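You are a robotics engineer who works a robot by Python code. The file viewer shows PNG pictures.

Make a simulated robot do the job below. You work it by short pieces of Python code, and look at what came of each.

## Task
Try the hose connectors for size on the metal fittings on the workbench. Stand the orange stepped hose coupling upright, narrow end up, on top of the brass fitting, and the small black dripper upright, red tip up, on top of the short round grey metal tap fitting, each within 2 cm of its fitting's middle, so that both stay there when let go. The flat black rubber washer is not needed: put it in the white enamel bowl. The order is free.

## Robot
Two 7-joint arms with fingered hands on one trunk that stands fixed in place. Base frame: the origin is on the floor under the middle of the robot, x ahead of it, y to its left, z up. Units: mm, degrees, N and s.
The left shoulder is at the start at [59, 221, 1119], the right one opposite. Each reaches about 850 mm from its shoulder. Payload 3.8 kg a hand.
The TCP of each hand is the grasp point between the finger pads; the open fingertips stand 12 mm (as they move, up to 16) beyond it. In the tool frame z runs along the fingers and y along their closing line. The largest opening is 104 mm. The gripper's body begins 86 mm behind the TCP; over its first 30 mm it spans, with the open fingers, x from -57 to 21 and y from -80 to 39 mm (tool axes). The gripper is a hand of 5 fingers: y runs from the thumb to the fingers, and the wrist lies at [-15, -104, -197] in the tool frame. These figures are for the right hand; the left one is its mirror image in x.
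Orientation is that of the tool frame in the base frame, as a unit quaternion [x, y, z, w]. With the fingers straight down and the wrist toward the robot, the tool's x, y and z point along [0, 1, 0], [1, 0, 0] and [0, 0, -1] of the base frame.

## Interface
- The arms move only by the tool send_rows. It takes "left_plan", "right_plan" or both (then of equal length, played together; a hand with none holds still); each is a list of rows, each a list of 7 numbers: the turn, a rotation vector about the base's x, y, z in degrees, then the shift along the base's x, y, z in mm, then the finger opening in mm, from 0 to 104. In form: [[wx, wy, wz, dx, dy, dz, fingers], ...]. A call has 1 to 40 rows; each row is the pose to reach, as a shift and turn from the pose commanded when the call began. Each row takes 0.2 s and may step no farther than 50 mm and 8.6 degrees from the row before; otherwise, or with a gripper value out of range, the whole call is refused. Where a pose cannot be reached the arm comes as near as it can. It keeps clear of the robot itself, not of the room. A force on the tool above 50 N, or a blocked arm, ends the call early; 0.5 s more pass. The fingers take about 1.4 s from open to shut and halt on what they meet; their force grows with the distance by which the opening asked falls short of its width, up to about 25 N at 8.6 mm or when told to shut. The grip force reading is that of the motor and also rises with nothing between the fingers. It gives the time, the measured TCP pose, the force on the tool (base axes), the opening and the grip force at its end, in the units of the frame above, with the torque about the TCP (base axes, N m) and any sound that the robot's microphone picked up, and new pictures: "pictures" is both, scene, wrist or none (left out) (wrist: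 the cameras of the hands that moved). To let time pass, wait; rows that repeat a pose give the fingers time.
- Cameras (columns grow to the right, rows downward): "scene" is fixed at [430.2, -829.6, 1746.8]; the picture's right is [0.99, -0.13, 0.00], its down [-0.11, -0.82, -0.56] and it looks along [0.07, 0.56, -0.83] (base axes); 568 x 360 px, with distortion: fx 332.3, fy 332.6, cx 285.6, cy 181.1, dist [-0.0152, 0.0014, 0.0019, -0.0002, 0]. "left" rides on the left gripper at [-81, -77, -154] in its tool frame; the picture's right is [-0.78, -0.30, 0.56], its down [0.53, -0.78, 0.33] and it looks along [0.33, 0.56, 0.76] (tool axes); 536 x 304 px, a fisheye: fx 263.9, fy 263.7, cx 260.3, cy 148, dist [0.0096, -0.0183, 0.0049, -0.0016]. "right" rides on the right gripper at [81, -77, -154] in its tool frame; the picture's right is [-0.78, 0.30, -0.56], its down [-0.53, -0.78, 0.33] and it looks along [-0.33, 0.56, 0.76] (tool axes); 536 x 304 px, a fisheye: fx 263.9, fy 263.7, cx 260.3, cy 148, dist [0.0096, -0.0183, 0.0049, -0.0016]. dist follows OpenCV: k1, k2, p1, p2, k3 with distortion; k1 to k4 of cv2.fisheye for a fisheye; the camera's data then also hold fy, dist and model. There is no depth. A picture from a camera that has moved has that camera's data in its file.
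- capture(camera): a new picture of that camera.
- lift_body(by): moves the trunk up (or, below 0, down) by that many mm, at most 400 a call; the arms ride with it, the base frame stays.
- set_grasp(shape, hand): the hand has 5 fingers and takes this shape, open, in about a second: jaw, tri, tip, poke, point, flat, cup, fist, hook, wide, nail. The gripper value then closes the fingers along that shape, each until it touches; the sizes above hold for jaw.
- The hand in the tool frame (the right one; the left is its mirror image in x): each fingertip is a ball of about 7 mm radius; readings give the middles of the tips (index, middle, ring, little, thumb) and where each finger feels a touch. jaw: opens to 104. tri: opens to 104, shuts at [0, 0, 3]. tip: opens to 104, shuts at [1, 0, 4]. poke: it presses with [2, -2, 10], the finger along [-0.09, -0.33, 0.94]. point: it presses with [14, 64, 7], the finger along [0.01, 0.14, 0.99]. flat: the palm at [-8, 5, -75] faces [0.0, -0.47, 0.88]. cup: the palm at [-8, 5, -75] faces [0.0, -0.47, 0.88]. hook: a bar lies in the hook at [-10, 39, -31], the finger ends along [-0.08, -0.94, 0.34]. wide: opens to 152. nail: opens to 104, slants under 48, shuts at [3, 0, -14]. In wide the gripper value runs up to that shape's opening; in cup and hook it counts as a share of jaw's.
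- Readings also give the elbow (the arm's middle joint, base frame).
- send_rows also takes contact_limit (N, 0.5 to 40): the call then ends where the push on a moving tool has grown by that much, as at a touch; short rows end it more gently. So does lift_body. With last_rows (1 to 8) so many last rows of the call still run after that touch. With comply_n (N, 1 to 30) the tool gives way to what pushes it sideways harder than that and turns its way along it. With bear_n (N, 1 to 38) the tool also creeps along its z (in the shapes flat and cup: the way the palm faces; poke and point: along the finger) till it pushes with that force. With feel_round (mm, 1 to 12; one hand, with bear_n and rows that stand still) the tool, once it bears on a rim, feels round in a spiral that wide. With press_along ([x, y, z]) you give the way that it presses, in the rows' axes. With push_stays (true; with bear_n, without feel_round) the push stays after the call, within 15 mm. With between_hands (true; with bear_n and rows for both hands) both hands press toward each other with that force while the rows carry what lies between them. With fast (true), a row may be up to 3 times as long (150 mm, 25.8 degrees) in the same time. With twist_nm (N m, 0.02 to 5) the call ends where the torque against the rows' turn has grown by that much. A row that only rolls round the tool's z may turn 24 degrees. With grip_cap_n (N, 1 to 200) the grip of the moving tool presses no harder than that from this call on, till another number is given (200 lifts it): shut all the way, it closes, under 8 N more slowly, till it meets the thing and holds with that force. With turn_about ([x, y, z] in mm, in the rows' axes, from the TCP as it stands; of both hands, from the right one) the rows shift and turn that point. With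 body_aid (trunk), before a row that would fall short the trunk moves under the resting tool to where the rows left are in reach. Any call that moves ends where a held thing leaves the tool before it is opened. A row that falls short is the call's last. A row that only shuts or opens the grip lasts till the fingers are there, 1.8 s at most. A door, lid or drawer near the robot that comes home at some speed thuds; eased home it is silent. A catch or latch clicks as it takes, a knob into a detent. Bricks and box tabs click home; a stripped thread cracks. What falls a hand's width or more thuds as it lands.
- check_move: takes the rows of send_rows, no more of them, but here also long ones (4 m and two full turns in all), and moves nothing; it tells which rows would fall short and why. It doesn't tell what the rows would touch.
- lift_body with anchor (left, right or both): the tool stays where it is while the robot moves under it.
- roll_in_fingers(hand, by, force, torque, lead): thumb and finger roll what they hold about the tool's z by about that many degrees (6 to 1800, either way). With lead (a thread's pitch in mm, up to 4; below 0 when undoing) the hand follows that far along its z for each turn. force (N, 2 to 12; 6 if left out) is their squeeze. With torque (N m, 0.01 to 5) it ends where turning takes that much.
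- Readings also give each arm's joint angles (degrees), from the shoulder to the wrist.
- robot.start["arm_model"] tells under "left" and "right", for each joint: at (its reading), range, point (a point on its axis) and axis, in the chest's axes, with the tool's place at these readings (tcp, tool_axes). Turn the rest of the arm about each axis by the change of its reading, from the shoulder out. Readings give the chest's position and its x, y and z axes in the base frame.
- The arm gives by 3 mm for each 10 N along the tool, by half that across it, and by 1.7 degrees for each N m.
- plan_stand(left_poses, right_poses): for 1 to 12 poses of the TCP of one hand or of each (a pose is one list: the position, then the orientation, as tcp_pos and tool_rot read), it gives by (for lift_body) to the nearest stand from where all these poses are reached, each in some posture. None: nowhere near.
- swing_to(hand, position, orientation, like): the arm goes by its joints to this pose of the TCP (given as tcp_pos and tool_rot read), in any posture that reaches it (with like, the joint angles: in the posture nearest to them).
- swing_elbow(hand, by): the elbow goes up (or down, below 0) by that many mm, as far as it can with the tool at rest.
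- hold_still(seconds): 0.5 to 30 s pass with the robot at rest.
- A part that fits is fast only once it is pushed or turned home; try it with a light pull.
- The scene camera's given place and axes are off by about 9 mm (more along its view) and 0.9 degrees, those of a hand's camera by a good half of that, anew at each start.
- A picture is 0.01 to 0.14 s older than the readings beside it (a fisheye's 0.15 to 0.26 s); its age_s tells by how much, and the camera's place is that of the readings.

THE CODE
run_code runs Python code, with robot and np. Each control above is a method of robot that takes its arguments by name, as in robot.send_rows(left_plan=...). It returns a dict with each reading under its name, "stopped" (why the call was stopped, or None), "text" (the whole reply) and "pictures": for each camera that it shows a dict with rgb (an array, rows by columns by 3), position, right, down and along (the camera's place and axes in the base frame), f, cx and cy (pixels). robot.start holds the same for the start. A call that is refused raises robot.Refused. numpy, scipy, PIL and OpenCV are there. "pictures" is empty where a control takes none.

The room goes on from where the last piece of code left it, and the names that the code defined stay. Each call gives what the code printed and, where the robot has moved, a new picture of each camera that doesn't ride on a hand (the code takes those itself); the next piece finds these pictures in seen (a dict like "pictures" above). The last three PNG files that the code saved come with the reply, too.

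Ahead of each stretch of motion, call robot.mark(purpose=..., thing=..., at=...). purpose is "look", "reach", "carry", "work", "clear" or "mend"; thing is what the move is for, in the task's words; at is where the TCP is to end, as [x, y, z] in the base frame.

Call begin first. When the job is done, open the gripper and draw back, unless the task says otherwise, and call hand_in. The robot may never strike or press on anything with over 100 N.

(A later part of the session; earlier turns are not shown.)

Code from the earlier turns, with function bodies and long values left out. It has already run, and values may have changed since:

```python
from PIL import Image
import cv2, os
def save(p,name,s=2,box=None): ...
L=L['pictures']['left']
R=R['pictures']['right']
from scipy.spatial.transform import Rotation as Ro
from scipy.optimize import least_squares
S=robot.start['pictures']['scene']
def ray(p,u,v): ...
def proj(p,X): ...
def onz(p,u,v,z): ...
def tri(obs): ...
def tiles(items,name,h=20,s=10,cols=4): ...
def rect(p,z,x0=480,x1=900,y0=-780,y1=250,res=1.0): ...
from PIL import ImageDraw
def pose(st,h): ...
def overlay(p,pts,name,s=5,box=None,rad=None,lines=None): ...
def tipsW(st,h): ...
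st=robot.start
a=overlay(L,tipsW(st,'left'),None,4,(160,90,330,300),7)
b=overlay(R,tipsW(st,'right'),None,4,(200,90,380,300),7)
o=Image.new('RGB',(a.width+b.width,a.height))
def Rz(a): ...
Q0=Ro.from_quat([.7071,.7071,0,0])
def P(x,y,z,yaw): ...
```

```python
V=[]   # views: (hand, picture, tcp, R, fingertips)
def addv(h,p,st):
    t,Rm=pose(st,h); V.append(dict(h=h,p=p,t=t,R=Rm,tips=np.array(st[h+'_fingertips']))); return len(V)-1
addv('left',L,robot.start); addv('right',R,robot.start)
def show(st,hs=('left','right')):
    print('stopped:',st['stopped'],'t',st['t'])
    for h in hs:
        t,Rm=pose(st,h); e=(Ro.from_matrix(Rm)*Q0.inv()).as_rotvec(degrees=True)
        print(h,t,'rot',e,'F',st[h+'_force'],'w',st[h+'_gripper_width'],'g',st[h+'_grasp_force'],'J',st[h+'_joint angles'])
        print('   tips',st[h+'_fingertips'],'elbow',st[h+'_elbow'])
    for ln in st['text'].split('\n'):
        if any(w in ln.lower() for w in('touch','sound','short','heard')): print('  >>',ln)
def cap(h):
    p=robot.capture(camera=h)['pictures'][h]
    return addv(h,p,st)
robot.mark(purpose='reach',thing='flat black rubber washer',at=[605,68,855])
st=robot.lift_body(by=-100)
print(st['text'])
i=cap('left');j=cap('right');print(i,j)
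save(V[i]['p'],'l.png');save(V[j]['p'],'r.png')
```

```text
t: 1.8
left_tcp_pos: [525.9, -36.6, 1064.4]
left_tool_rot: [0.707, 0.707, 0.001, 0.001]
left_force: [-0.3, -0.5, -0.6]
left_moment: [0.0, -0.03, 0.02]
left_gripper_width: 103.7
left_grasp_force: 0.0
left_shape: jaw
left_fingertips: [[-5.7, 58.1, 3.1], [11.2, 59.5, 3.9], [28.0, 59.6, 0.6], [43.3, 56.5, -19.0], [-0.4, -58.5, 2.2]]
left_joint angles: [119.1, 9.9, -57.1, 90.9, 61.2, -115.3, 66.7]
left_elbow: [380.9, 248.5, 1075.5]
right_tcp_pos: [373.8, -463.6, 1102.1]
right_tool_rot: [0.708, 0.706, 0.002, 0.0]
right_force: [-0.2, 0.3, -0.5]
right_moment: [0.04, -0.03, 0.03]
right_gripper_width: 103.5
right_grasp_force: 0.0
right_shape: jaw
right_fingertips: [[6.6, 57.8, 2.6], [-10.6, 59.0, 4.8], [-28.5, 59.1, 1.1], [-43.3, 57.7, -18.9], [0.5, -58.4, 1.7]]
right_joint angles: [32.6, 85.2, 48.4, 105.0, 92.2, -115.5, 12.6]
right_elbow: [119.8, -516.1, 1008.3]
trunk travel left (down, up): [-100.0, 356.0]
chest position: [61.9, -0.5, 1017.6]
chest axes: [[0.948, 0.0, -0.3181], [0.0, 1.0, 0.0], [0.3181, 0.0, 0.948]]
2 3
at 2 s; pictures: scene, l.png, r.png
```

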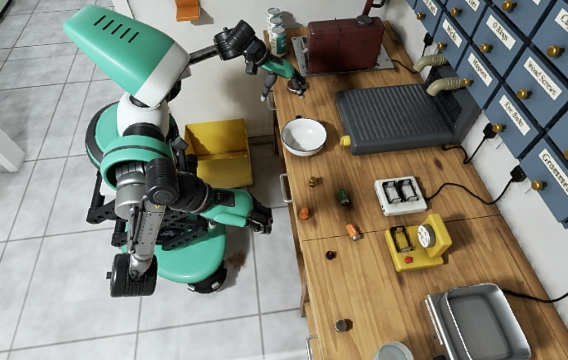

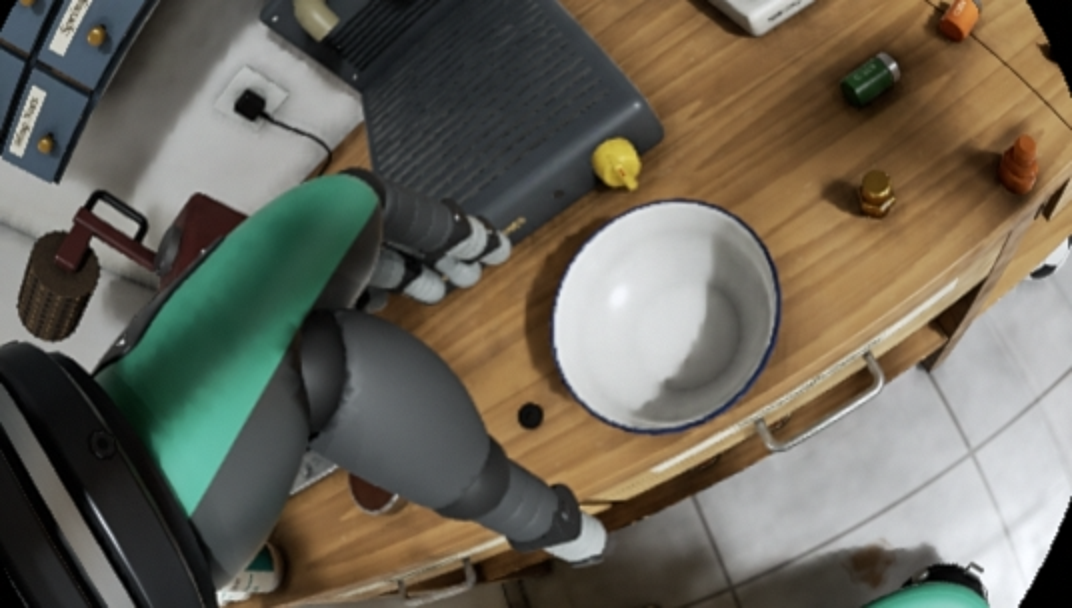

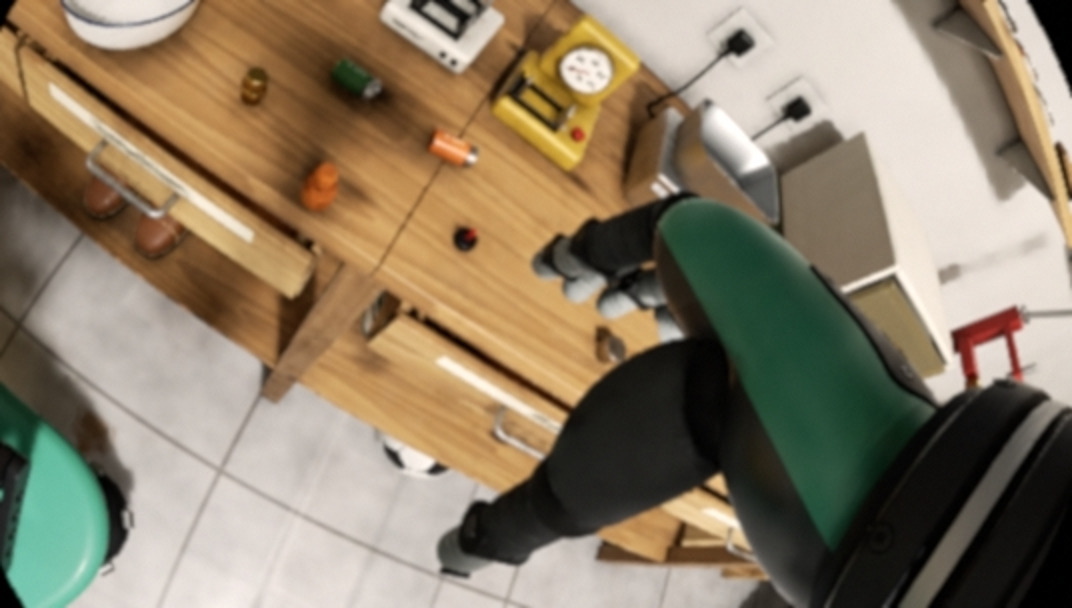

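```python
import copy
from scipy import ndimage as ndi
V.append(dict(h='scene',p=S,t=np.zeros(3),R=np.eye(3))); iS=len(V)-1
CAL={h:np.zeros(6) for h in('left','right','scene')}; ZT=850.
def cam(i,cal=None):
    v=V[i] if isinstance(i,(int,np.integer)) else i
    c=(cal or CAL)[v['h']]; p=dict(v['p'])
    M=np.array([p['right'],p['down'],p['along']]).T
    U,_,Vt=np.linalg.svd(M); M=U@Vt
    p['position']=np.array(p['position'])+M@c[:3]
    M2=M@Ro.from_rotvec(c[3:],degrees=True).as_matrix()
    p['right'],p['down'],p['along']=M2.T
    return p
def rays(p,uv):
    K=np.array([[p['f'],0,p['cx']],[0,p['fy'],p['cy']],[0,0,1.]]); pt=np.array(uv,float).reshape(-1,1,2)
    xy=(cv2.fisheye.undistortPoints if p['model']=='fisheye' else cv2.undistortPoints)(pt,K,np.array(p['dist'],float))[:,0]
    d=np.c_[xy,np.ones(len(xy))]; return d/np.linalg.norm(d,axis=1)[:,None]
def hit(p,dc,z):
    d=dc@np.array([p['right'],p['down'],p['along']]); o=p['position']; return o+d*((z-o[2])/d[:,2])[:,None]
X0,X1,Y0,Y1=530,1000,-800,260
# obstacles as (x,y,r,h)
OBS=[(600,-240,22,40),(553,-350,24,60),(604,-487,20,30),(595,-676,24,25),(681,-307,38,30),(682,-429,38,30),(595,-72,88,62),(605,68,16,4)]
def feat(i):
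    p=cam(i); im=rect(p,ZT,X0,X1,Y0,Y1).astype('float32')
    hsv=cv2.cvtColor(cv2.GaussianBlur(im,(0,0),1).clip(0,255).astype('uint8'),cv2.COLOR_RGB2HSV).astype(float)
    m=(hsv[...,0]>=8)&(hsv[...,0]<=23)&(hsv[...,1]>60)&(hsv[...,1]<200)&(hsv[...,2]>55)
    m=ndi.binary_closing(m,iterations=3); m=ndi.binary_erosion(m,iterations=5)
    mm=np.zeros(m.shape,'uint8'); o=p['position']
    for x,y,r,h in OBS:
        for hh in np.linspace(0,h,6):
            k=(o[2]-ZT)/max(o[2]-ZT-hh,20); c=o[:2]+(np.array([x,y])-o[:2])*k
            cv2.circle(mm,(int(Y1-c[1]),int(X1-c[0])),int(r*k),1,-1)
    m&=mm==0
    g=np.log(im.mean(2)+10); mf=m.astype('float32')
    def nb(s): return cv2.GaussianBlur(g*mf,(0,0),s)/(cv2.GaussianBlur(mf,(0,0),s)+1e-6)
    return ((nb(1.5)-nb(6))*mf).astype('float32'),m
def match(i,j,F,srch=10,hw=24,step=24):
    (a,ma),(b,mb)=F[i],F[j]; out=[]; pi,pj=cam(i),cam(j)
    for r in range(hw+0,a.shape[0]-hw+1,step):
        for c in range(hw,a.shape[1]-hw,step):
            sl=np.s_[r-hw:r+hw,c-hw:c+hw]
            if (ma[sl]&mb[sl]).mean()<.6: continue
            bp=np.pad(b,srch)[r-hw:r+hw+2*srch,c-hw:c+hw+2*srch]
            cc=cv2.matchTemplate(bp,a[sl],cv2.TM_CCORR_NORMED)
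            u,w=np.unravel_index(cc.argmax(),cc.shape)
            if cc[u,w]<.6 or min(u,w)<1 or max(u,w)>2*srch-1: continue
            q=cc[u-1:u+2,w-1:w+2].astype(float)
            gq=np.array([q[2,1]-q[0,1],q[1,2]-q[1,0]])/2
            H=-np.array([[q[2,1]+q[0,1]-2*q[1,1],(q[2,2]+q[0,0]-q[0,2]-q[2,0])/4],[0,q[1,2]+q[1,0]-2*q[1,1]]]);H[1,0]=H[0,1]
            ev,E=np.linalg.eigh(H)
            if ev[0]<=1e-4: continue
            dd=np.clip(np.linalg.solve(H,gq),-1,1)+[u-srch,w-srch]
            A=np.array([X1-r,Y1-c,ZT]); B=A-[dd[0],dd[1],0]
            W=(E*np.sqrt(ev/(1.05-cc[u,w])))@E.T*1.5
            out.append((rays(pi,proj(pi,A))[0],rays(pj,proj(pj,B))[0],W))
    if len(out)<3: return None
    return (i,j,np.array([o[0] for o in out]),np.array([o[1] for o in out]),np.array([o[2] for o in out]))
TIPOBS=[]; PTS={}; ZOBS=[]
def BA(M,verbose=True):
    global ZT
    names=list(PTS); hs=('left','right','scene')
    def unpack(x): return {h:x[6*k:6*k+6] for k,h in enumerate(hs)},x[18],x[19:].reshape(-1,3)
    def res(x,parts=False):
        cal,z,XX=unpack(x); C={i:cam(i,cal) for i in range(len(V))}; r1=[];r2=[];r3=[]
        for i,j,da,db,W in M:
            e=(hit(C[i],da,z)-hit(C[j],db,z))[:,:2]; r1.append(np.einsum('nij,nj->ni',W,e).ravel())
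        for i,X,uv,sg in TIPOBS: r2.append((proj(C[i],V[i]['t']+V[i]['R']@X)-uv)/sg)
        for n,X in zip(names,XX):
            for i,u,v in PTS[n]: r3.append((proj(C[i],X)-[u,v])/.7)
        pr=[np.r_[cal[h][:3]/(6 if h=='scene' else 3.5),cal[h][3:]/(.6 if h=='scene' else .4)] for h in hs]+[np.array([(z-a)/s]) for a,s in ZOBS]
        if parts: return r1,r2,r3
        r1=np.concatenate(r1) if r1 else np.zeros(0)
        r1=np.sign(r1)*np.sqrt(np.log1p(r1**2))*.6
        return np.concatenate([r1]+r2+r3+pr)
    x0=np.r_[[c for h in hs for c in CAL[h]],ZT,[c for n in names for c in tri([(cam(i),u,v) for i,u,v in PTS[n]])[0]]]
    s=least_squares(res,x0); cal,z,XX=unpack(s.x); CAL.update(cal); ZT=z
    sd=np.sqrt(np.diag(np.linalg.inv(s.jac.T@s.jac)))
    if verbose:
        r1,r2,r3=res(s.x,True)
        for k,h in enumerate(hs): print(h,[round(float(c),2) for c in cal[h]],'sd',[round(float(c),2) for c in sd[6*k:6*k+6]])
        print('ZT',round(z,1),'sd',round(sd[18],1)); print([(m[0],m[1],len(m[2]),round(float(np.median(abs(r))),2)) for m,r in zip(M,r1)])
        print('tips',np.array(r2).tolist() and np.round(r2,1).tolist())
        for k,(n,X) in enumerate(zip(names,XX)): print(n,X,'sd',sd[19+3*k:22+3*k],[np.round(proj(cam(i),X)-[u,v],1).tolist() for i,u,v in PTS[n]])
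    return dict(zip(names,XX))
def refit(srch=8,verbose=True,ids=None):
    ids=ids or range(len(V))
    F={i:feat(i) for i in ids}
    M=[m for i in F for j in F if i<j for m in [match(i,j,F,srch)] if m]
    return BA(M,verbose),F
tiles([(V[2]['p'],(437,97)),(V[2]['p'],(510,82)),(V[2]['p'],(265,207)),(V[2]['p'],(435,40)),
       (V[3]['p'],(127,42)),(V[3]['p'],(160,93)),(V[3]['p'],(232,119)),(V[3]['p'],(305,173))],'t.png',h=18,s=10)
tiles([(L,(248,126)),(L,(233,137)),(L,(217,144)),(L,(294,272)),(R,(272,133)),(R,(287,144)),(R,(305,153)),(R,(228,275))],'t2.png',h=18,s=10)
print(proj(L,tipsW(robot.start,'left')),proj(R,tipsW(robot.start,'right')))
```

```text
[[248.9 134.7]
 [234.2 144.6]
 [217.8 153.6]
 [190.5 158.6]
 [292.  274.7]] [[272.  133.2]
 [286.1 144.2]
 [303.8 153.7]
 [331.5 156.7]
 [229.7 275. ]]
at 2 s; pictures: t.png, t2.png
```

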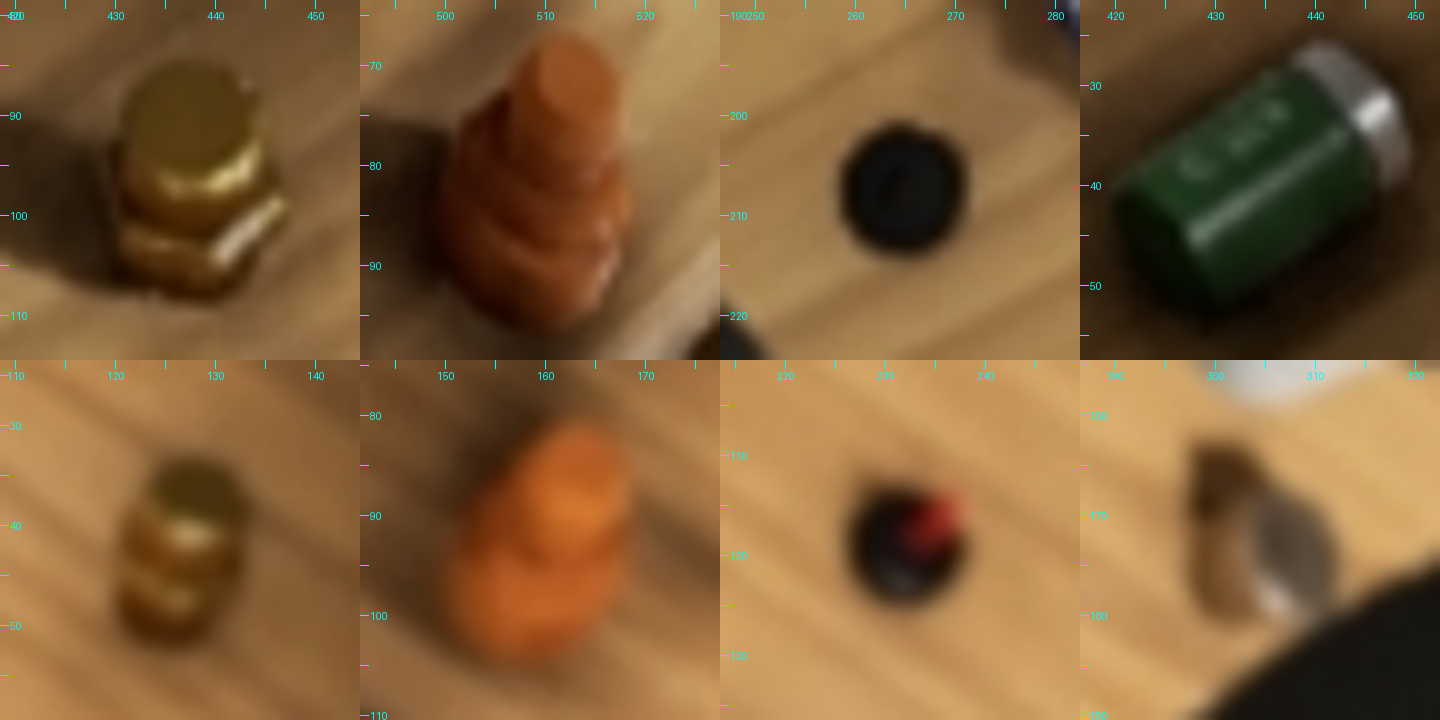

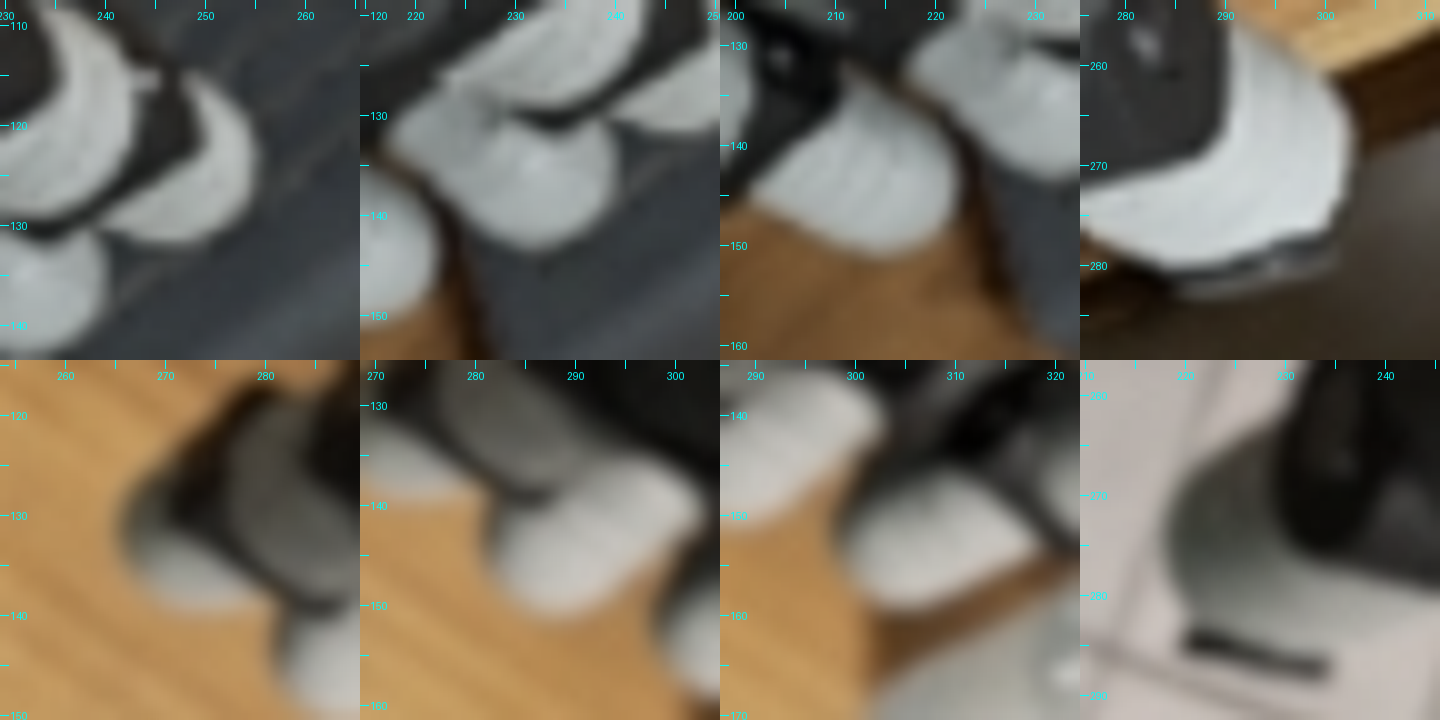

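```python
tl=V[0]['tips'];tr=V[1]['tips']
TIPOBS=[(0,tl[0],(247.3,123.8),1.5),(0,tl[1],(232.2,135.3),1.5),(0,tl[2],(214.2,143.2),1.5),(0,tl[4],(291.5,270),2),
        (1,tr[0],(273,131.5),1.5),(1,tr[1],(288.3,143.5),1.5),(1,tr[2],(305.5,151.7),1.5),(1,tr[4],(229,275),2)]
PTS={'brass_top':[(0,436,122.5),(2,437.2,89.8),(1,120.3,68),(3,128.3,37),(iS,312.8,178.5)],
'orange_top':[(0,499.2,106.3),(2,513,70.8),(1,150.8,111.5),(3,163.7,84.5),(iS,304.6,208.8)],
'drip_top':[(0,521,55.5),(1,213,135.3),(3,235.7,115.8),(iS,330,252.3)],
'grey_top':[(1,277.7,183.8),(3,308,173.5),(iS,341,324.8)],
'washer':[(0,293.2,214.3),(2,264.8,207.3),(1,33.5,14)],
'redbtn':[(1,264.5,87.3),(3,288.7,67),(iS,408.2,259.3)],
}
ZOBS=[(850,15)]
XX=BA([])
XX,F=refit(10); XX,F=refit(5)
Image.fromarray(np.vstack([(F[i][0][150:]*1500+128).clip(0,255).astype('uint8') for i in F])).save('rect.png')
```

```text
left [1.39, 6.45, 7.65, -0.46, -0.01, 0.21] sd [1.14, 1.25, 1.89, 0.3, 0.27, 0.19]
right [0.64, 0.71, 0.65, -0.09, -0.39, -0.16] sd [1.13, 1.27, 1.94, 0.27, 0.25, 0.2]
scene [-1.58, -4.18, 0.63, 0.78, -0.09, 0.4] sd [5.08, 5.2, 5.4, 0.31, 0.31, 0.38]
ZT 850.0 sd 15.0
[]
tips [[-0.4, 0.3], [-0.4, -0.3], [0.4, 0.7], [0.2, -0.5], [0.0, 0.3], [-0.7, -0.3], [-0.3, 0.6], [0.4, -0.5]]
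brass_top [ 594.4 -231.5  893.5] sd [2.4 1.4 3.5] [[0.5, -0.4], [-0.3, 0.6], [-0.6, 0.6], [0.7, -0.7], [0.4, 0.0]]
orange_top [ 547.4 -340.   901.5] sd [2.2 1.5 3.2] [[0.5, -0.1], [-0.7, 0.1], [-0.7, 0.6], [0.8, -0.2], [-0.2, -0.3]]
drip_top [ 597.2 -475.5  878.6] sd [2.9 2.  3.8] [[-0.1, 0.1], [-0.0, 0.2], [0.2, -0.2], [-0.0, 0.0]]
grey_top [ 583.9 -664.6  878.8] sd [3.  2.8 4. ] [[0.4, 0.5], [-0.4, -0.5], [-0.1, 0.0]]
washer [605.   77.4 852.5] sd [4.4 5.  9.2] [[-0.5, 0.2], [0.5, -0.4], [-0.4, -0.1]]
redbtn [ 798.8 -531.   894. ] sd [4.2 2.4 4.2] [[0.1, -0.1], [-0.1, 0.0], [-0.1, 0.1]]
left [-0.35, 6.92, 9.06, -0.53, 0.69, 0.58] sd [0.73, 0.62, 1.23, 0.11, 0.11, 0.11]
right [3.62, -4.06, -3.95, -1.02, -1.08, 0.05] sd [0.74, 0.72, 1.28, 0.11, 0.09, 0.09]
scene [-3.14, -6.88, 15.19, 0.83, -0.2, 1.37] sd [3.52, 3.1, 2.46, 0.17, 0.2, 0.18]
ZT 862.3 sd 1.3
[(0, 1, 124, 0.25), (0, 2, 121, 0.42), (0, 3, 67, 0.3), (0, 4, 75, 0.22), (1, 2, 68, 0.31), (1, 3, 155, 0.44), (1, 4, 157, 0.19), (2, 3, 42, 0.3), (2, 4, 15, 0.39), (3, 4, 97, 0.23)]
tips [[-1.2, -0.4], [-1.3, -0.8], [-0.6, 0.3], [0.7, -0.7], [-0.4, 1.4], [-1.2, 0.5], [-1.0, 1.2], [0.5, -1.2]]
brass_top [ 588.7 -230.6  898.1] sd [1.4 0.8 2. ] [[0.1, -0.3], [-0.1, 0.5], [-0.1, 0.6], [0.5, -0.5], [0.1, -0.3]]
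orange_top [ 541.8 -337.8  905.7] sd [1.3 0.9 1.8] [[0.1, 0.0], [-0.3, 0.1], [-0.2, 0.3], [0.5, -0.2], [-0.3, -0.2]]
drip_top [ 588.5 -472.4  883.9] sd [1.8 1.2 2.3] [[0.1, 0.5], [0.3, -0.1], [0.2, -0.4], [-0.1, 0.2]]
grey_top [ 572.2 -657.8  885.2] sd [2.1 1.6 2.5] [[0.4, 0.1], [-0.3, -0.5], [-0.4, 0.3]]
washer [596.2  67.7 868.1] sd [2.7 3.  5.6] [[-0.1, 0.5], [0.0, -0.2], [0.4, -0.1]]
redbtn [ 786.1 -528.6  896. ] sd [2.8 1.5 2.6] [[0.1, -0.1], [-0.1, -0.0], [-0.1, 0.1]]
left [-0.46, 7.13, 9.21, -0.48, 0.71, 0.6] sd [0.71, 0.62, 1.23, 0.1, 0.1, 0.1]
right [3.67, -4.06, -4.1, -1.03, -1.09, 0.08] sd [0.73, 0.71, 1.25, 0.11, 0.09, 0.09]
scene [-1.85, -6.16, 17.34, 0.88, -0.27, 1.44] sd [2.82, 2.73, 2.26, 0.15, 0.16, 0.15]
ZT 863.0 sd 1.2
[(0, 1, 99, 0.25), (0, 2, 103, 0.4), (0, 3, 43, 0.35), (0, 4, 104, 0.27), (1, 2, 57, 0.33), (1, 3, 134, 0.41), (1, 4, 138, 0.22), (2, 3, 34, 0.34), (2, 4, 62, 0.32), (3, 4, 75, 0.21)]
tips [[-1.2, -0.4], [-1.3, -0.8], [-0.6, 0.3], [0.8, -0.6], [-0.4, 1.4], [-1.3, 0.5], [-1.0, 1.2], [0.5, -1.2]]
brass_top [ 588.6 -230.6  898.2] sd [1.4 0.8 2. ] [[0.1, -0.3], [-0.1, 0.5], [-0.1, 0.6], [0.5, -0.5], [0.0, -0.3]]
orange_top [ 541.7 -337.7  905.9] sd [1.3 0.9 1.8] [[0.1, 0.0], [-0.3, 0.0], [-0.3, 0.3], [0.5, -0.1], [-0.3, -0.2]]
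drip_top [ 588.2 -472.2  884.3] sd [1.7 1.1 2.2] [[0.1, 0.5], [0.3, -0.1], [0.1, -0.4], [-0.1, 0.3]]
grey_top [ 571.6 -657.2  886. ] sd [2.  1.5 2.5] [[0.4, 0.1], [-0.3, -0.6], [-0.5, 0.3]]
washer [596.2  67.3 868.7] sd [2.6 3.  5.5] [[-0.0, 0.5], [0.0, -0.2], [0.4, -0.1]]
redbtn [ 785.1 -528.4  896.8] sd [2.8 1.4 2.6] [[0.1, -0.1], [-0.1, -0.0], [-0.1, 0.1]]
at 2 s; pictures: rect.png
```

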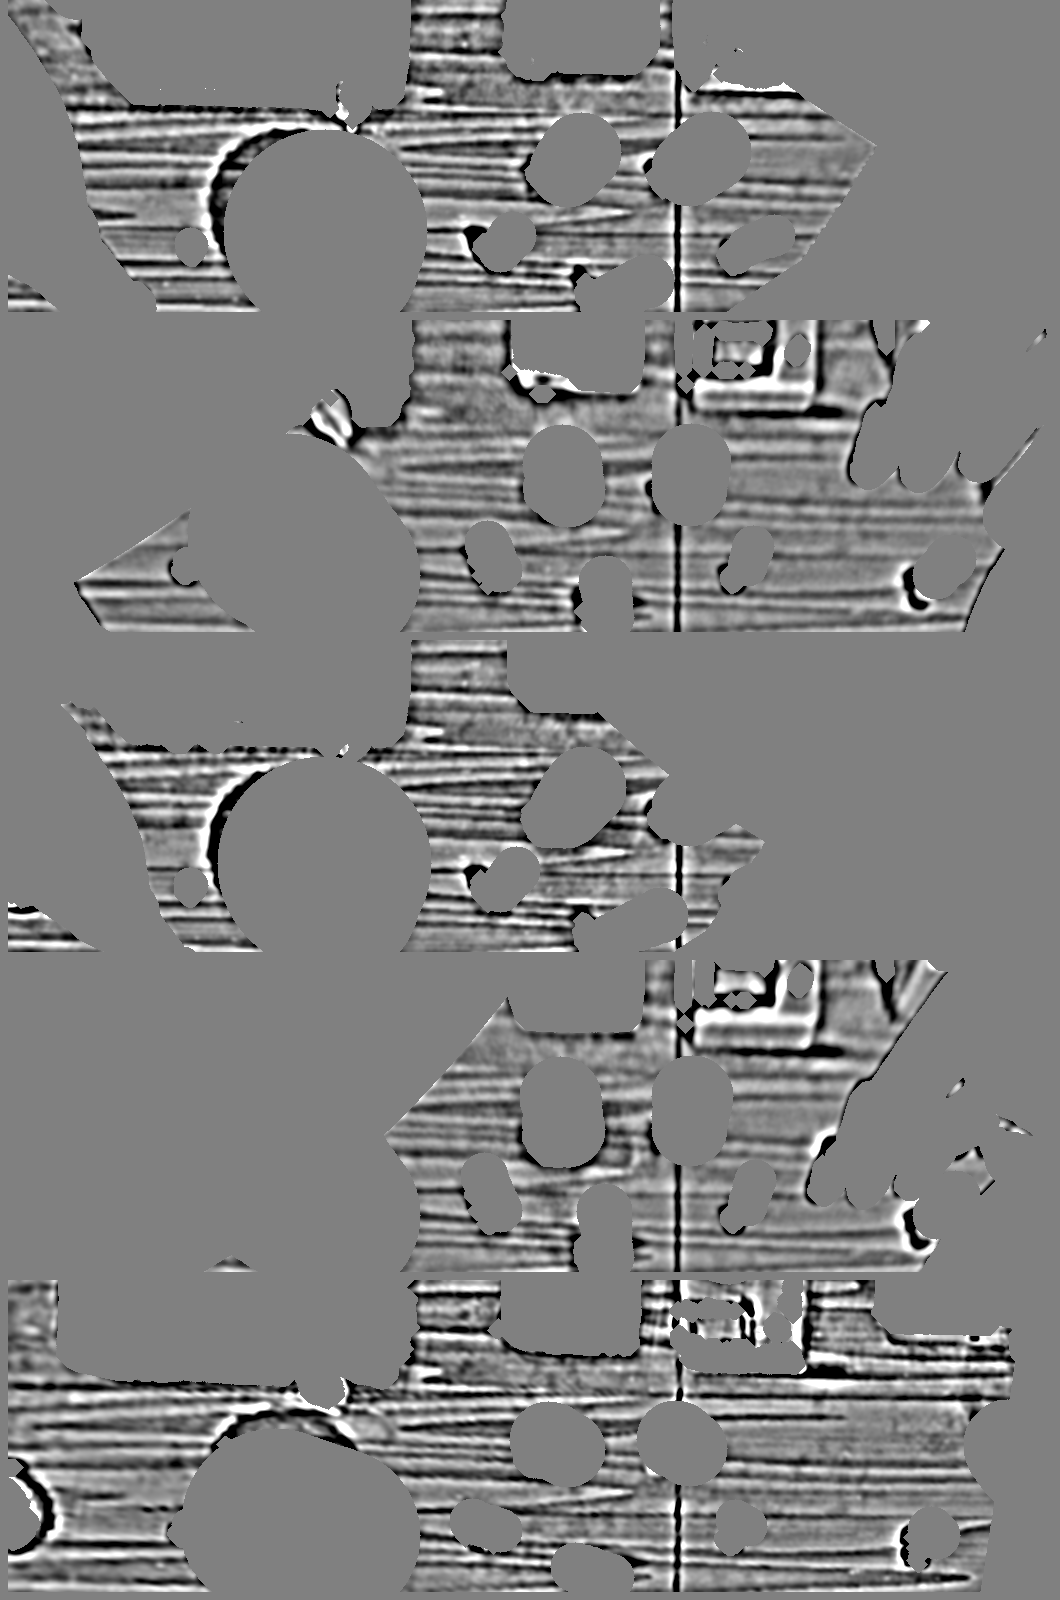

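```python
from scipy.interpolate import CubicSpline, PchipInterpolator
CMD={}
def Rt(yaw,tilt=0,pitch=0):
    return (Rz(yaw)*Q0*Ro.from_euler('y',tilt,degrees=True)*Ro.from_euler('x',pitch,degrees=True))
def plan(h,pts,rot=None,w=None,step=32,n=None,base=None,w0=None,rotend=1.,wend=1.):
    t0,R0=base or pose(st,h); R0=Ro.from_matrix(R0)
    w0=min(104,st[h+'_gripper_width']) if w0 is None else w0; w=w0 if w is None else w
    Pp=np.vstack([t0]+[np.array(q,float) for q in pts]); d=np.r_[0,np.cumsum(np.linalg.norm(np.diff(Pp,axis=0),axis=1)+1e-6)]
    f=PchipInterpolator(d/d[-1],Pp)
    rv=(rot*R0.inv()).as_rotvec(degrees=True) if rot is not None else np.zeros(3)
    n=n or int(max(2,np.ceil(d[-1]/step*1.25),np.ceil(np.linalg.norm(rv)/6*1.25/rotend)))
    rows=[]
    for k in range(1,n+1):
        u=k/n; s=.5*u+.5*(3*u*u-2*u**3)
        rows.append([float(a) for a in np.r_[rv*min(1,s/rotend),f(s)-t0,w0+(w-w0)*min(1,s/wend)]])
    return rows
def go(h,pts,rot=None,w=None,kw={},**k):
    global st
    rows=plan(h,pts,rot,w,**k)
    st=robot.send_rows(**{h+'_plan':rows},**kw); show(st,(h,)); return st
robot.mark(purpose='reach',thing='flat black rubber washer',at=[598,69,860])
st=robot.set_grasp(shape='nail',hand='left'); show(st,('left',))
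rows=plan('left',[(580,45,1000),(598,69,925)],Rt(-12),34)
print(robot.check_move(left_plan=rows)['text'])
go('left',[(580,45,1000),(598,69,925)],Rt(-12),34)
i=cap('left');print(i);save(V[i]['p'],'l.png',3)
```

```text
stopped: None t 2.7
left [ 529.   -35.7 1064.3] rot [0.  0.  0.1] F [-0.5, 0.1, 0.1] w 98.6 g 0.1 J [119.0, 9.9, -57.1, 90.8, 61.2, -115.3, 66.6]
   tips [[-1.0, 57.8, 1.7], [8.7, -3.9, -46.4], [25.3, -6.9, -54.5], [37.3, -9.3, -56.6], [-0.4, -58.5, 2.2]] elbow [386.9, 246.3, 1073.0]
every row is in reach
left fingertips at the last pose, as now bent (base frame): [[653.0, 56.0, 922.0], [595.0, 78.0, 970.0], [595.0, 95.0, 978.0], [596.0, 107.0, 980.0], [539.0, 81.0, 922.0]]
stopped: None t 4.8
left [595.7  69.  923.9] rot [  0.    0.2 -12.1] F [0.6, 0.4, -0.4] w 39.2 g 11.4 J [110.1, 37.9, -70.9, 103.8, 66.2, -86.1, 50.9]
   tips [[-2.8, 24.3, -14.0], [8.0, -4.1, -48.2], [25.6, -7.1, -54.9], [35.6, -7.8, -61.4], [-1.0, -26.5, -15.5]] elbow [349.6, 375.9, 1011.7]
5
at 5 s; pictures: scene, l.png
```

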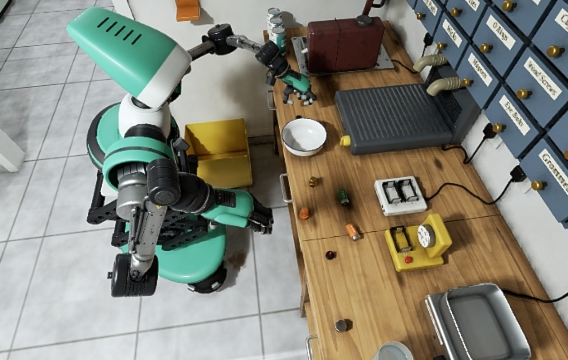

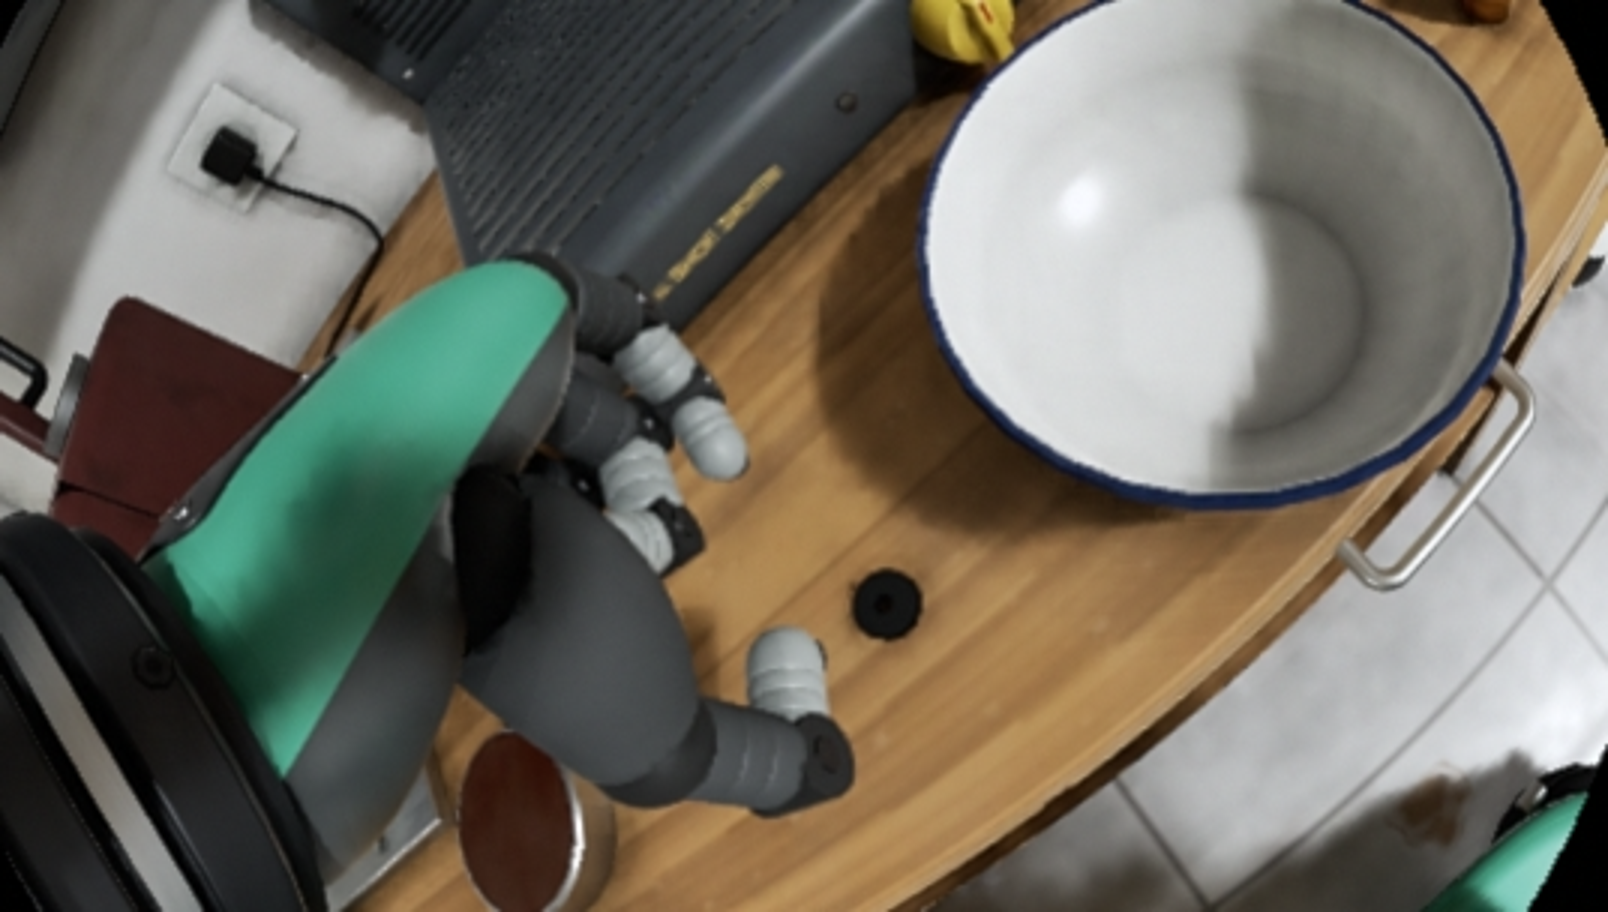

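```python
st2=robot.capture(camera='left'); print(st2['pictures']['left']['position'],V[5]['p']['position'], V[5]['t']+V[5]['R']@[-81,-77,-154])
p2=st2['pictures']['left']
tiles([(V[5]['p'],(295,201)),(V[5]['p'],(240,150)),(V[5]['p'],(262,220)),(p2,(295,201)),(p2,(240,150)),(p2,(262,220))],'t.png',h=22,s=10,cols=3)
print(proj(cam(5),tipsW(st,'left')))
print(onz(cam(5),295.3,201,855),onz(cam(5),295.3,201,865))
```

```text
[ 506.4    6.6 1078.8] [ 506.4    6.6 1078.8] [ 503.9    5.9 1078.1]
[[241.8 151.8]
 [203.4 184. ]
 [174.9 200.7]
 [155.6 207.3]
 [262.1 220.9]]
[602.7  73.8 855. ] [598.3  71.  865. ]
at 5 s; pictures: t.png
```

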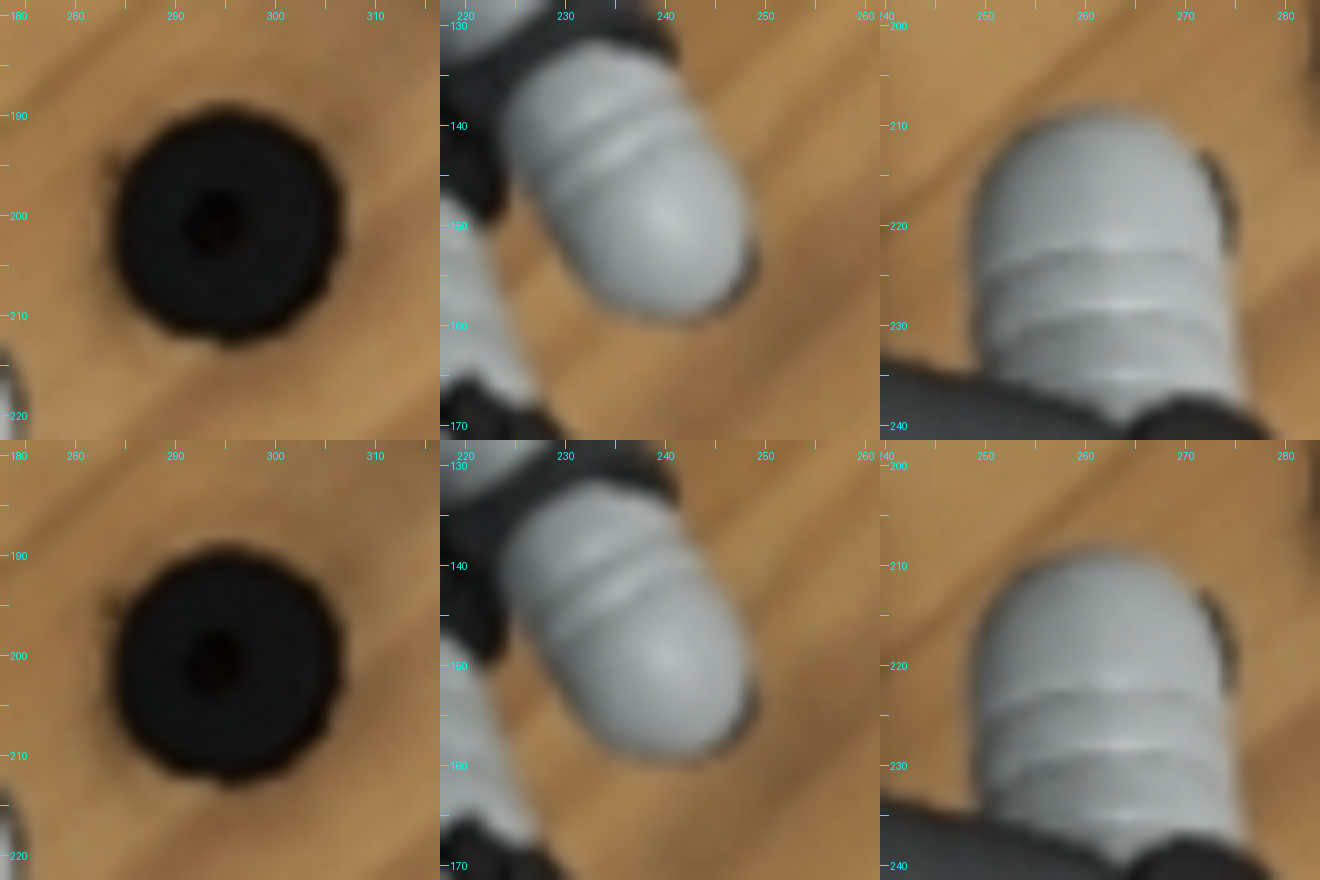

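```python
for i,v in enumerate(V):
    if v['h']=='scene': continue
    p=v['p'];M=np.array([p['right'],p['down'],p['along']]).T
    print(i,v['h'],v['R'].T@(p['position']-v['t']),[round(float(a),2) for a in Ro.from_matrix(v['R'].T@M).as_rotvec(degrees=True)])
print(st2['text'], st2['taken'])
DV={}
def cam(i,cal=None,dv=None):
    v=V[i]; c=(cal or CAL)[v['h']]; p=dict(v['p'])
    M=np.array([p['right'],p['down'],p['along']]).T
    U,_,Vt=np.linalg.svd(M); M=U@Vt
    pos=np.array(p['position'])+M@c[:3]; M2=M@Ro.from_rotvec(c[3:],degrees=True).as_matrix()
    d=(DV if dv is None else dv).get(i)
    if d is not None:
        Rd=Ro.from_rotvec(d[3:],degrees=True).as_matrix(); pos=v['t']+Rd@(pos-v['t'])+d[:3]; M2=Rd@M2
    p['position']=pos; p['right'],p['down'],p['along']=M2.T
    return p
MOUNT={}
for h,i in(('left',0),('right',1)):
    p=V[i]['p'];M=np.array([p['right'],p['down'],p['along']]).T
    MOUNT[h]=(np.array([-81 if h=='left' else 81,-77,-154.]),V[i]['R'].T@M)
```

```text
0 left [ -80.7  -76.  -155.5] [-38.63, -38.53, -143.53]
1 right [  80.4  -75.5 -153.7] [-38.64, 38.47, 143.64]
2 left [ -79.3  -76.  -156. ] [-38.58, -38.54, -143.6]
3 right [  81.6  -78.2 -151.2] [-38.73, 38.55, 143.38]
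5 left [ -79.8  -74.7 -154.7] [-38.57, -38.51, -143.64]
taken
at 5 s; pictures: none, as the robot has not moved
```

```python
for h,sg in(('left',-1),('right',1)):
    MOUNT[h]=(np.array([81*sg,-77,-154.]),Ro.from_rotvec([-38.62,38.52*sg,143.57*sg],degrees=True).as_matrix())
def toolcam(i,cal=None):
    v=V[i]; c=(cal or CAL)[v['h']]; p=dict(v['p']); o,M=MOUNT[v['h']]
    p['position']=o+M@c[:3]; p['right'],p['down'],p['along']=(M@Ro.from_rotvec(c[3:],degrees=True).as_matrix()).T
    return p
def toolpose(i):
    a,b=cam(i),toolcam(i); Ma=np.array([a['right'],a['down'],a['along']]).T; Mb=np.array([b['right'],b['down'],b['along']]).T
    Rm=Ma@Mb.T; return a['position']-Rm@b['position'],Rm
def addv(h,p,st):
    t,Rm=pose(st,h); p=dict(p); p['position']=(np.array(p['position'])+t+Rm@MOUNT[h][0])/2
    V.append(dict(h=h,p=p,t=t,R=Rm,tips=np.array(st[h+'_fingertips']))); return len(V)-1
for v in V:
    if v['h']!='scene':
        v['p']=dict(v['p']); v['p']['position']=(np.array(v['p']['position'])+v['t']+v['R']@MOUNT[v['h']][0])/2
ONPL={}
def BA(M,verbose=True):
    global ZT
    names=list(PTS); hs=('left','right','scene'); hv=[i for i,v in enumerate(V) if v['h']!='scene']; nP=len(names)
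    def unpack(x): return {h:x[6*k:6*k+6] for k,h in enumerate(hs)},x[18],x[19:19+3*nP].reshape(-1,3),dict(zip(hv,x[19+3*nP:].reshape(-1,6)))
    def res(x,parts=False):
        cal,z,XX,dv=unpack(x); C={i:cam(i,cal,dv) for i in range(len(V))}; r1=[];r2=[];r3=[]
        for i,j,da,db,W in M:
            e=(hit(C[i],da,z)-hit(C[j],db,z))[:,:2]; r1.append(np.einsum('nij,nj->ni',W,e).ravel())
        for i,X,uv,sg in TIPOBS: r2.append((proj(toolcam(i,cal),X)-uv)/sg)
        for n,X in zip(names,XX):
            for i,u,v in PTS[n]: r3.append((proj(C[i],X)-[u,v])/.6)
            if n in ONPL: r3.append(np.array([(X[2]-z-ONPL[n][0])/ONPL[n][1]]))
        pr=[np.r_[cal[h][:3]/(7 if h=='scene' else 4),cal[h][3:]/(.7 if h=='scene' else .45)] for h in hs]+[np.array([(z-a)/s]) for a,s in ZOBS]+[np.r_[d[:3]/.8,d[3:]/.1] for d in dv.values()]
        if parts: return r1,r2,r3
        r1=np.concatenate(r1) if r1 else np.zeros(0)
        r1=np.sign(r1)*np.sqrt(np.log1p(r1**2))*.6
        return np.concatenate([r1]+r2+r3+pr)
    x0=np.r_[[c for h in hs for c in CAL[h]],ZT,[c for n in names for c in tri([(cam(i),u,v) for i,u,v in PTS[n]])[0]],[c for i in hv for c in DV.get(i,np.zeros(6))]]
    s=least_squares(res,x0,max_nfev=15); cal,z,XX,dv=unpack(s.x); CAL.update(cal); ZT=z; DV.update(dv)
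    sd=np.sqrt(np.diag(np.linalg.inv(s.jac.T@s.jac)))
    if verbose:
        r1,r2,r3=res(s.x,True)
        for k,h in enumerate(hs): print(h,[round(float(c),2) for c in cal[h]],'sd',[round(float(c),2) for c in sd[6*k:6*k+6]])
        print('ZT',round(z,1),'sd',round(sd[18],1),'pairs',len(M),'med',np.median(abs(np.concatenate(r1))) if r1 else 0)
        print('tips',np.round(r2,1).tolist()); print('dv',{i:np.round(d[:3],1).tolist() for i,d in dv.items()})
        for k,(n,X) in enumerate(zip(names,XX)): print(n,X,'sd',sd[19+3*k:22+3*k],[np.round(proj(cam(i),X)-[u,v],1).tolist() for i,u,v in PTS[n]])
    return dict(zip(names,XX))
X1=755
OBS=[(590,-232,24,40),(544,-338,26,55),(590,-473,20,30),(575,-659,24,28),(672,-298,38,30),(672,-418,38,30),(590,-66,92,62),(600,70,16,4),(600,235,50,40),(745,-95,35,50)]
PTS['washer'].append((5,295.1,200.8)); ONPL['washer']=(2,1)
TIPOBS+=[(5,V[5]['tips'][0],(239.7,150.6),1.5),(5,V[5]['tips'][4],(261,220),1.5)]
XX,F=refit(8,False);XX,F=refit(5)
```

```text
left [-0.22, 4.84, 7.24, -0.68, 0.13, 0.11] sd [0.65, 0.77, 1.53, 0.17, 0.14, 0.14]
right [2.74, -0.2, 2.4, -0.24, -0.77, -0.09] sd [0.85, 0.91, 1.48, 0.17, 0.15, 0.12]
scene [-4.06, -12.85, 10.47, 0.32, 0.11, 0.75] sd [3.94, 3.14, 3.41, 0.16, 0.22, 0.2]
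ZT 859.4 sd 2.2 pairs 13 med 0.155359891709343
tips [[-0.6, -0.1], [-0.6, -0.7], [0.1, 0.3], [-0.1, -0.6], [0.1, 0.1], [-0.6, -0.5], [-0.1, 0.5], [0.2, -0.5], [1.3, 1.0], [-0.3, 0.1]]
dv {0: [-0.7, -0.1, 0.6], 1: [-0.8, -0.3, 1.0], 2: [0.8, 0.1, -1.6], 3: [0.8, 0.0, -0.8], 5: [-0.1, 0.1, 0.8]}
brass_top [ 594.2 -231.7  894. ] sd [1.7 0.8 2.4] [[0.0, -0.4], [0.1, 0.6], [-0.0, 0.5], [0.2, -0.5], [0.2, -0.2]]
orange_top [ 547.3 -340.   902.3] sd [1.6 0.9 2.3] [[-0.1, 0.0], [-0.0, 0.1], [-0.1, 0.1], [0.4, -0.1], [-0.2, -0.1]]
drip_top [ 595.4 -474.7  881.3] sd [2.  1.4 2.7] [[0.0, 0.7], [0.3, -0.2], [0.3, -0.3], [-0.1, 0.2]]
grey_top [ 581.  -661.3  881.3] sd [2.3 2.2 2.8] [[0.3, 0.1], [-0.3, -0.3], [-0.2, 0.1]]
washer [600.8  72.3 861.3] sd [1.6 1.3 2.4] [[-0.1, -0.2], [-0.1, -0.4], [-0.1, -0.5], [0.3, 0.3]]
redbtn [ 795.7 -529.8  894.1] sd [3.1 1.8 2.9] [[0.1, -0.2], [-0.1, -0.1], [-0.1, 0.2]]
at 5 s; pictures: none, as the robot has not moved
```

```python
Rw=Rt(-12); tgt=np.array([600.8,72.3,0])-Rw.apply([-2.3,-.5,0]); tgt[2]=860; print(tgt)
go('left',[(tgt[0],tgt[1],885),tgt],Rw,34,w0=34,n=5,base=(np.array([596.3,68.9,924]),Rw.as_matrix()))
i=cap('left');print(i)
overlay(cam(i),list(tipsW(st,'left')[[0,4]])+[XX['washer']],'l.png',6,(180,110,340,270))
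```

```text
[601.8  74.4 860. ]
stopped: None t 6.3
left [602.   73.2 860.8] rot [  0.    0.2 -12. ] F [-0.5, 0.4, -0.3] w 34.5 g 0.1 J [103.6, 40.5, -74.6, 106.3, 60.2, -79.7, 52.5]
   tips [[-2.2, 24.1, -14.4], [8.3, -3.6, -48.1], [25.6, -7.1, -54.9], [37.5, -8.4, -61.2], [-1.0, -25.4, -14.4]] elbow [340.8, 387.5, 987.1]
6
at 6 s; pictures: scene, l.png
```

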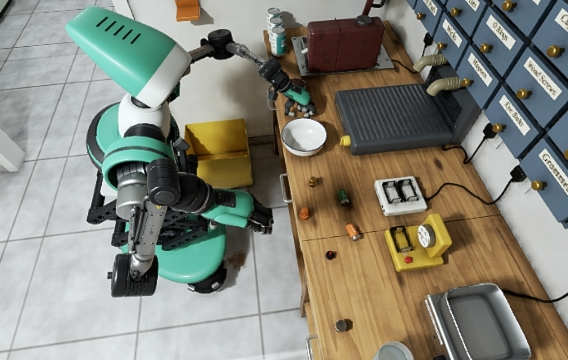

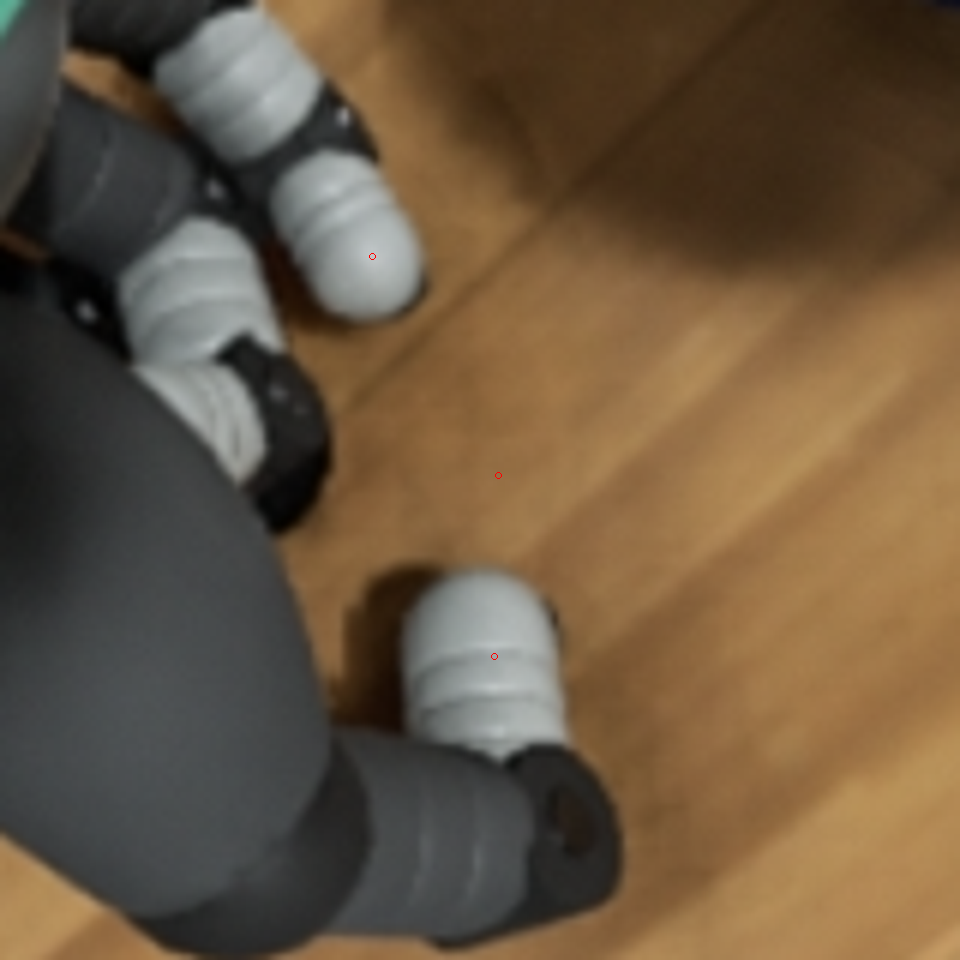

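```python
print(st['text'])
save(V[6]['p'],'l.png',3)
p2=robot.capture(camera='left')['pictures']['left']; save(p2,'l2.png',3)
save(seen['scene'],'s.png',8,(260,60,360,170))
```

```text
t: 6.3
left_tcp_pos: [602.0, 73.2, 860.8]
left_tool_rot: [0.777, 0.629, -0.001, -0.001]
left_force: [-0.5, 0.4, -0.3]
left_moment: [-0.04, 0.0, 0.01]
left_gripper_width: 34.5
left_grasp_force: 0.1
left_shape: nail
left_fingertips: [[-2.2, 24.1, -14.4], [8.3, -3.6, -48.1], [25.6, -7.1, -54.9], [37.5, -8.4, -61.2], [-1.0, -25.4, -14.4]]
left_joint angles: [103.6, 40.5, -74.6, 106.3, 60.2, -79.7, 52.5]
left_elbow: [340.8, 387.5, 987.1]
right_tcp_pos: [375.0, -464.0, 1099.3]
right_tool_rot: [0.707, 0.707, 0.0, 0.0]
right_force: [0.3, 0.0, -0.4]
right_moment: [0.01, 0.02, -0.01]
right_gripper_width: 103.5
right_grasp_force: 0.0
right_shape: jaw
right_fingertips: [[6.6, 57.8, 2.6], [-10.6, 59.0, 4.8], [-28.5, 59.1, 1.1], [-43.3, 57.7, -18.9], [0.5, -58.4, 1.7]]
right_joint angles: [32.9, 85.7, 48.5, 104.6, 92.6, -115.5, 12.6]
right_elbow: [125.2, -513.3, 1006.9]
left joints allow a turn about the tool's z of: [140.0, -140.0]
trunk travel left (down, up): [-100.0, 356.0]
chest position: [64.6, -1.0, 1013.1]
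chest axes: [[0.9458, 0.0, -0.3247], [0.0, 1.0, 0.0], [0.3247, 0.0, 0.9458]]
at 6 s; pictures: l.png, l2.png, s.png
```

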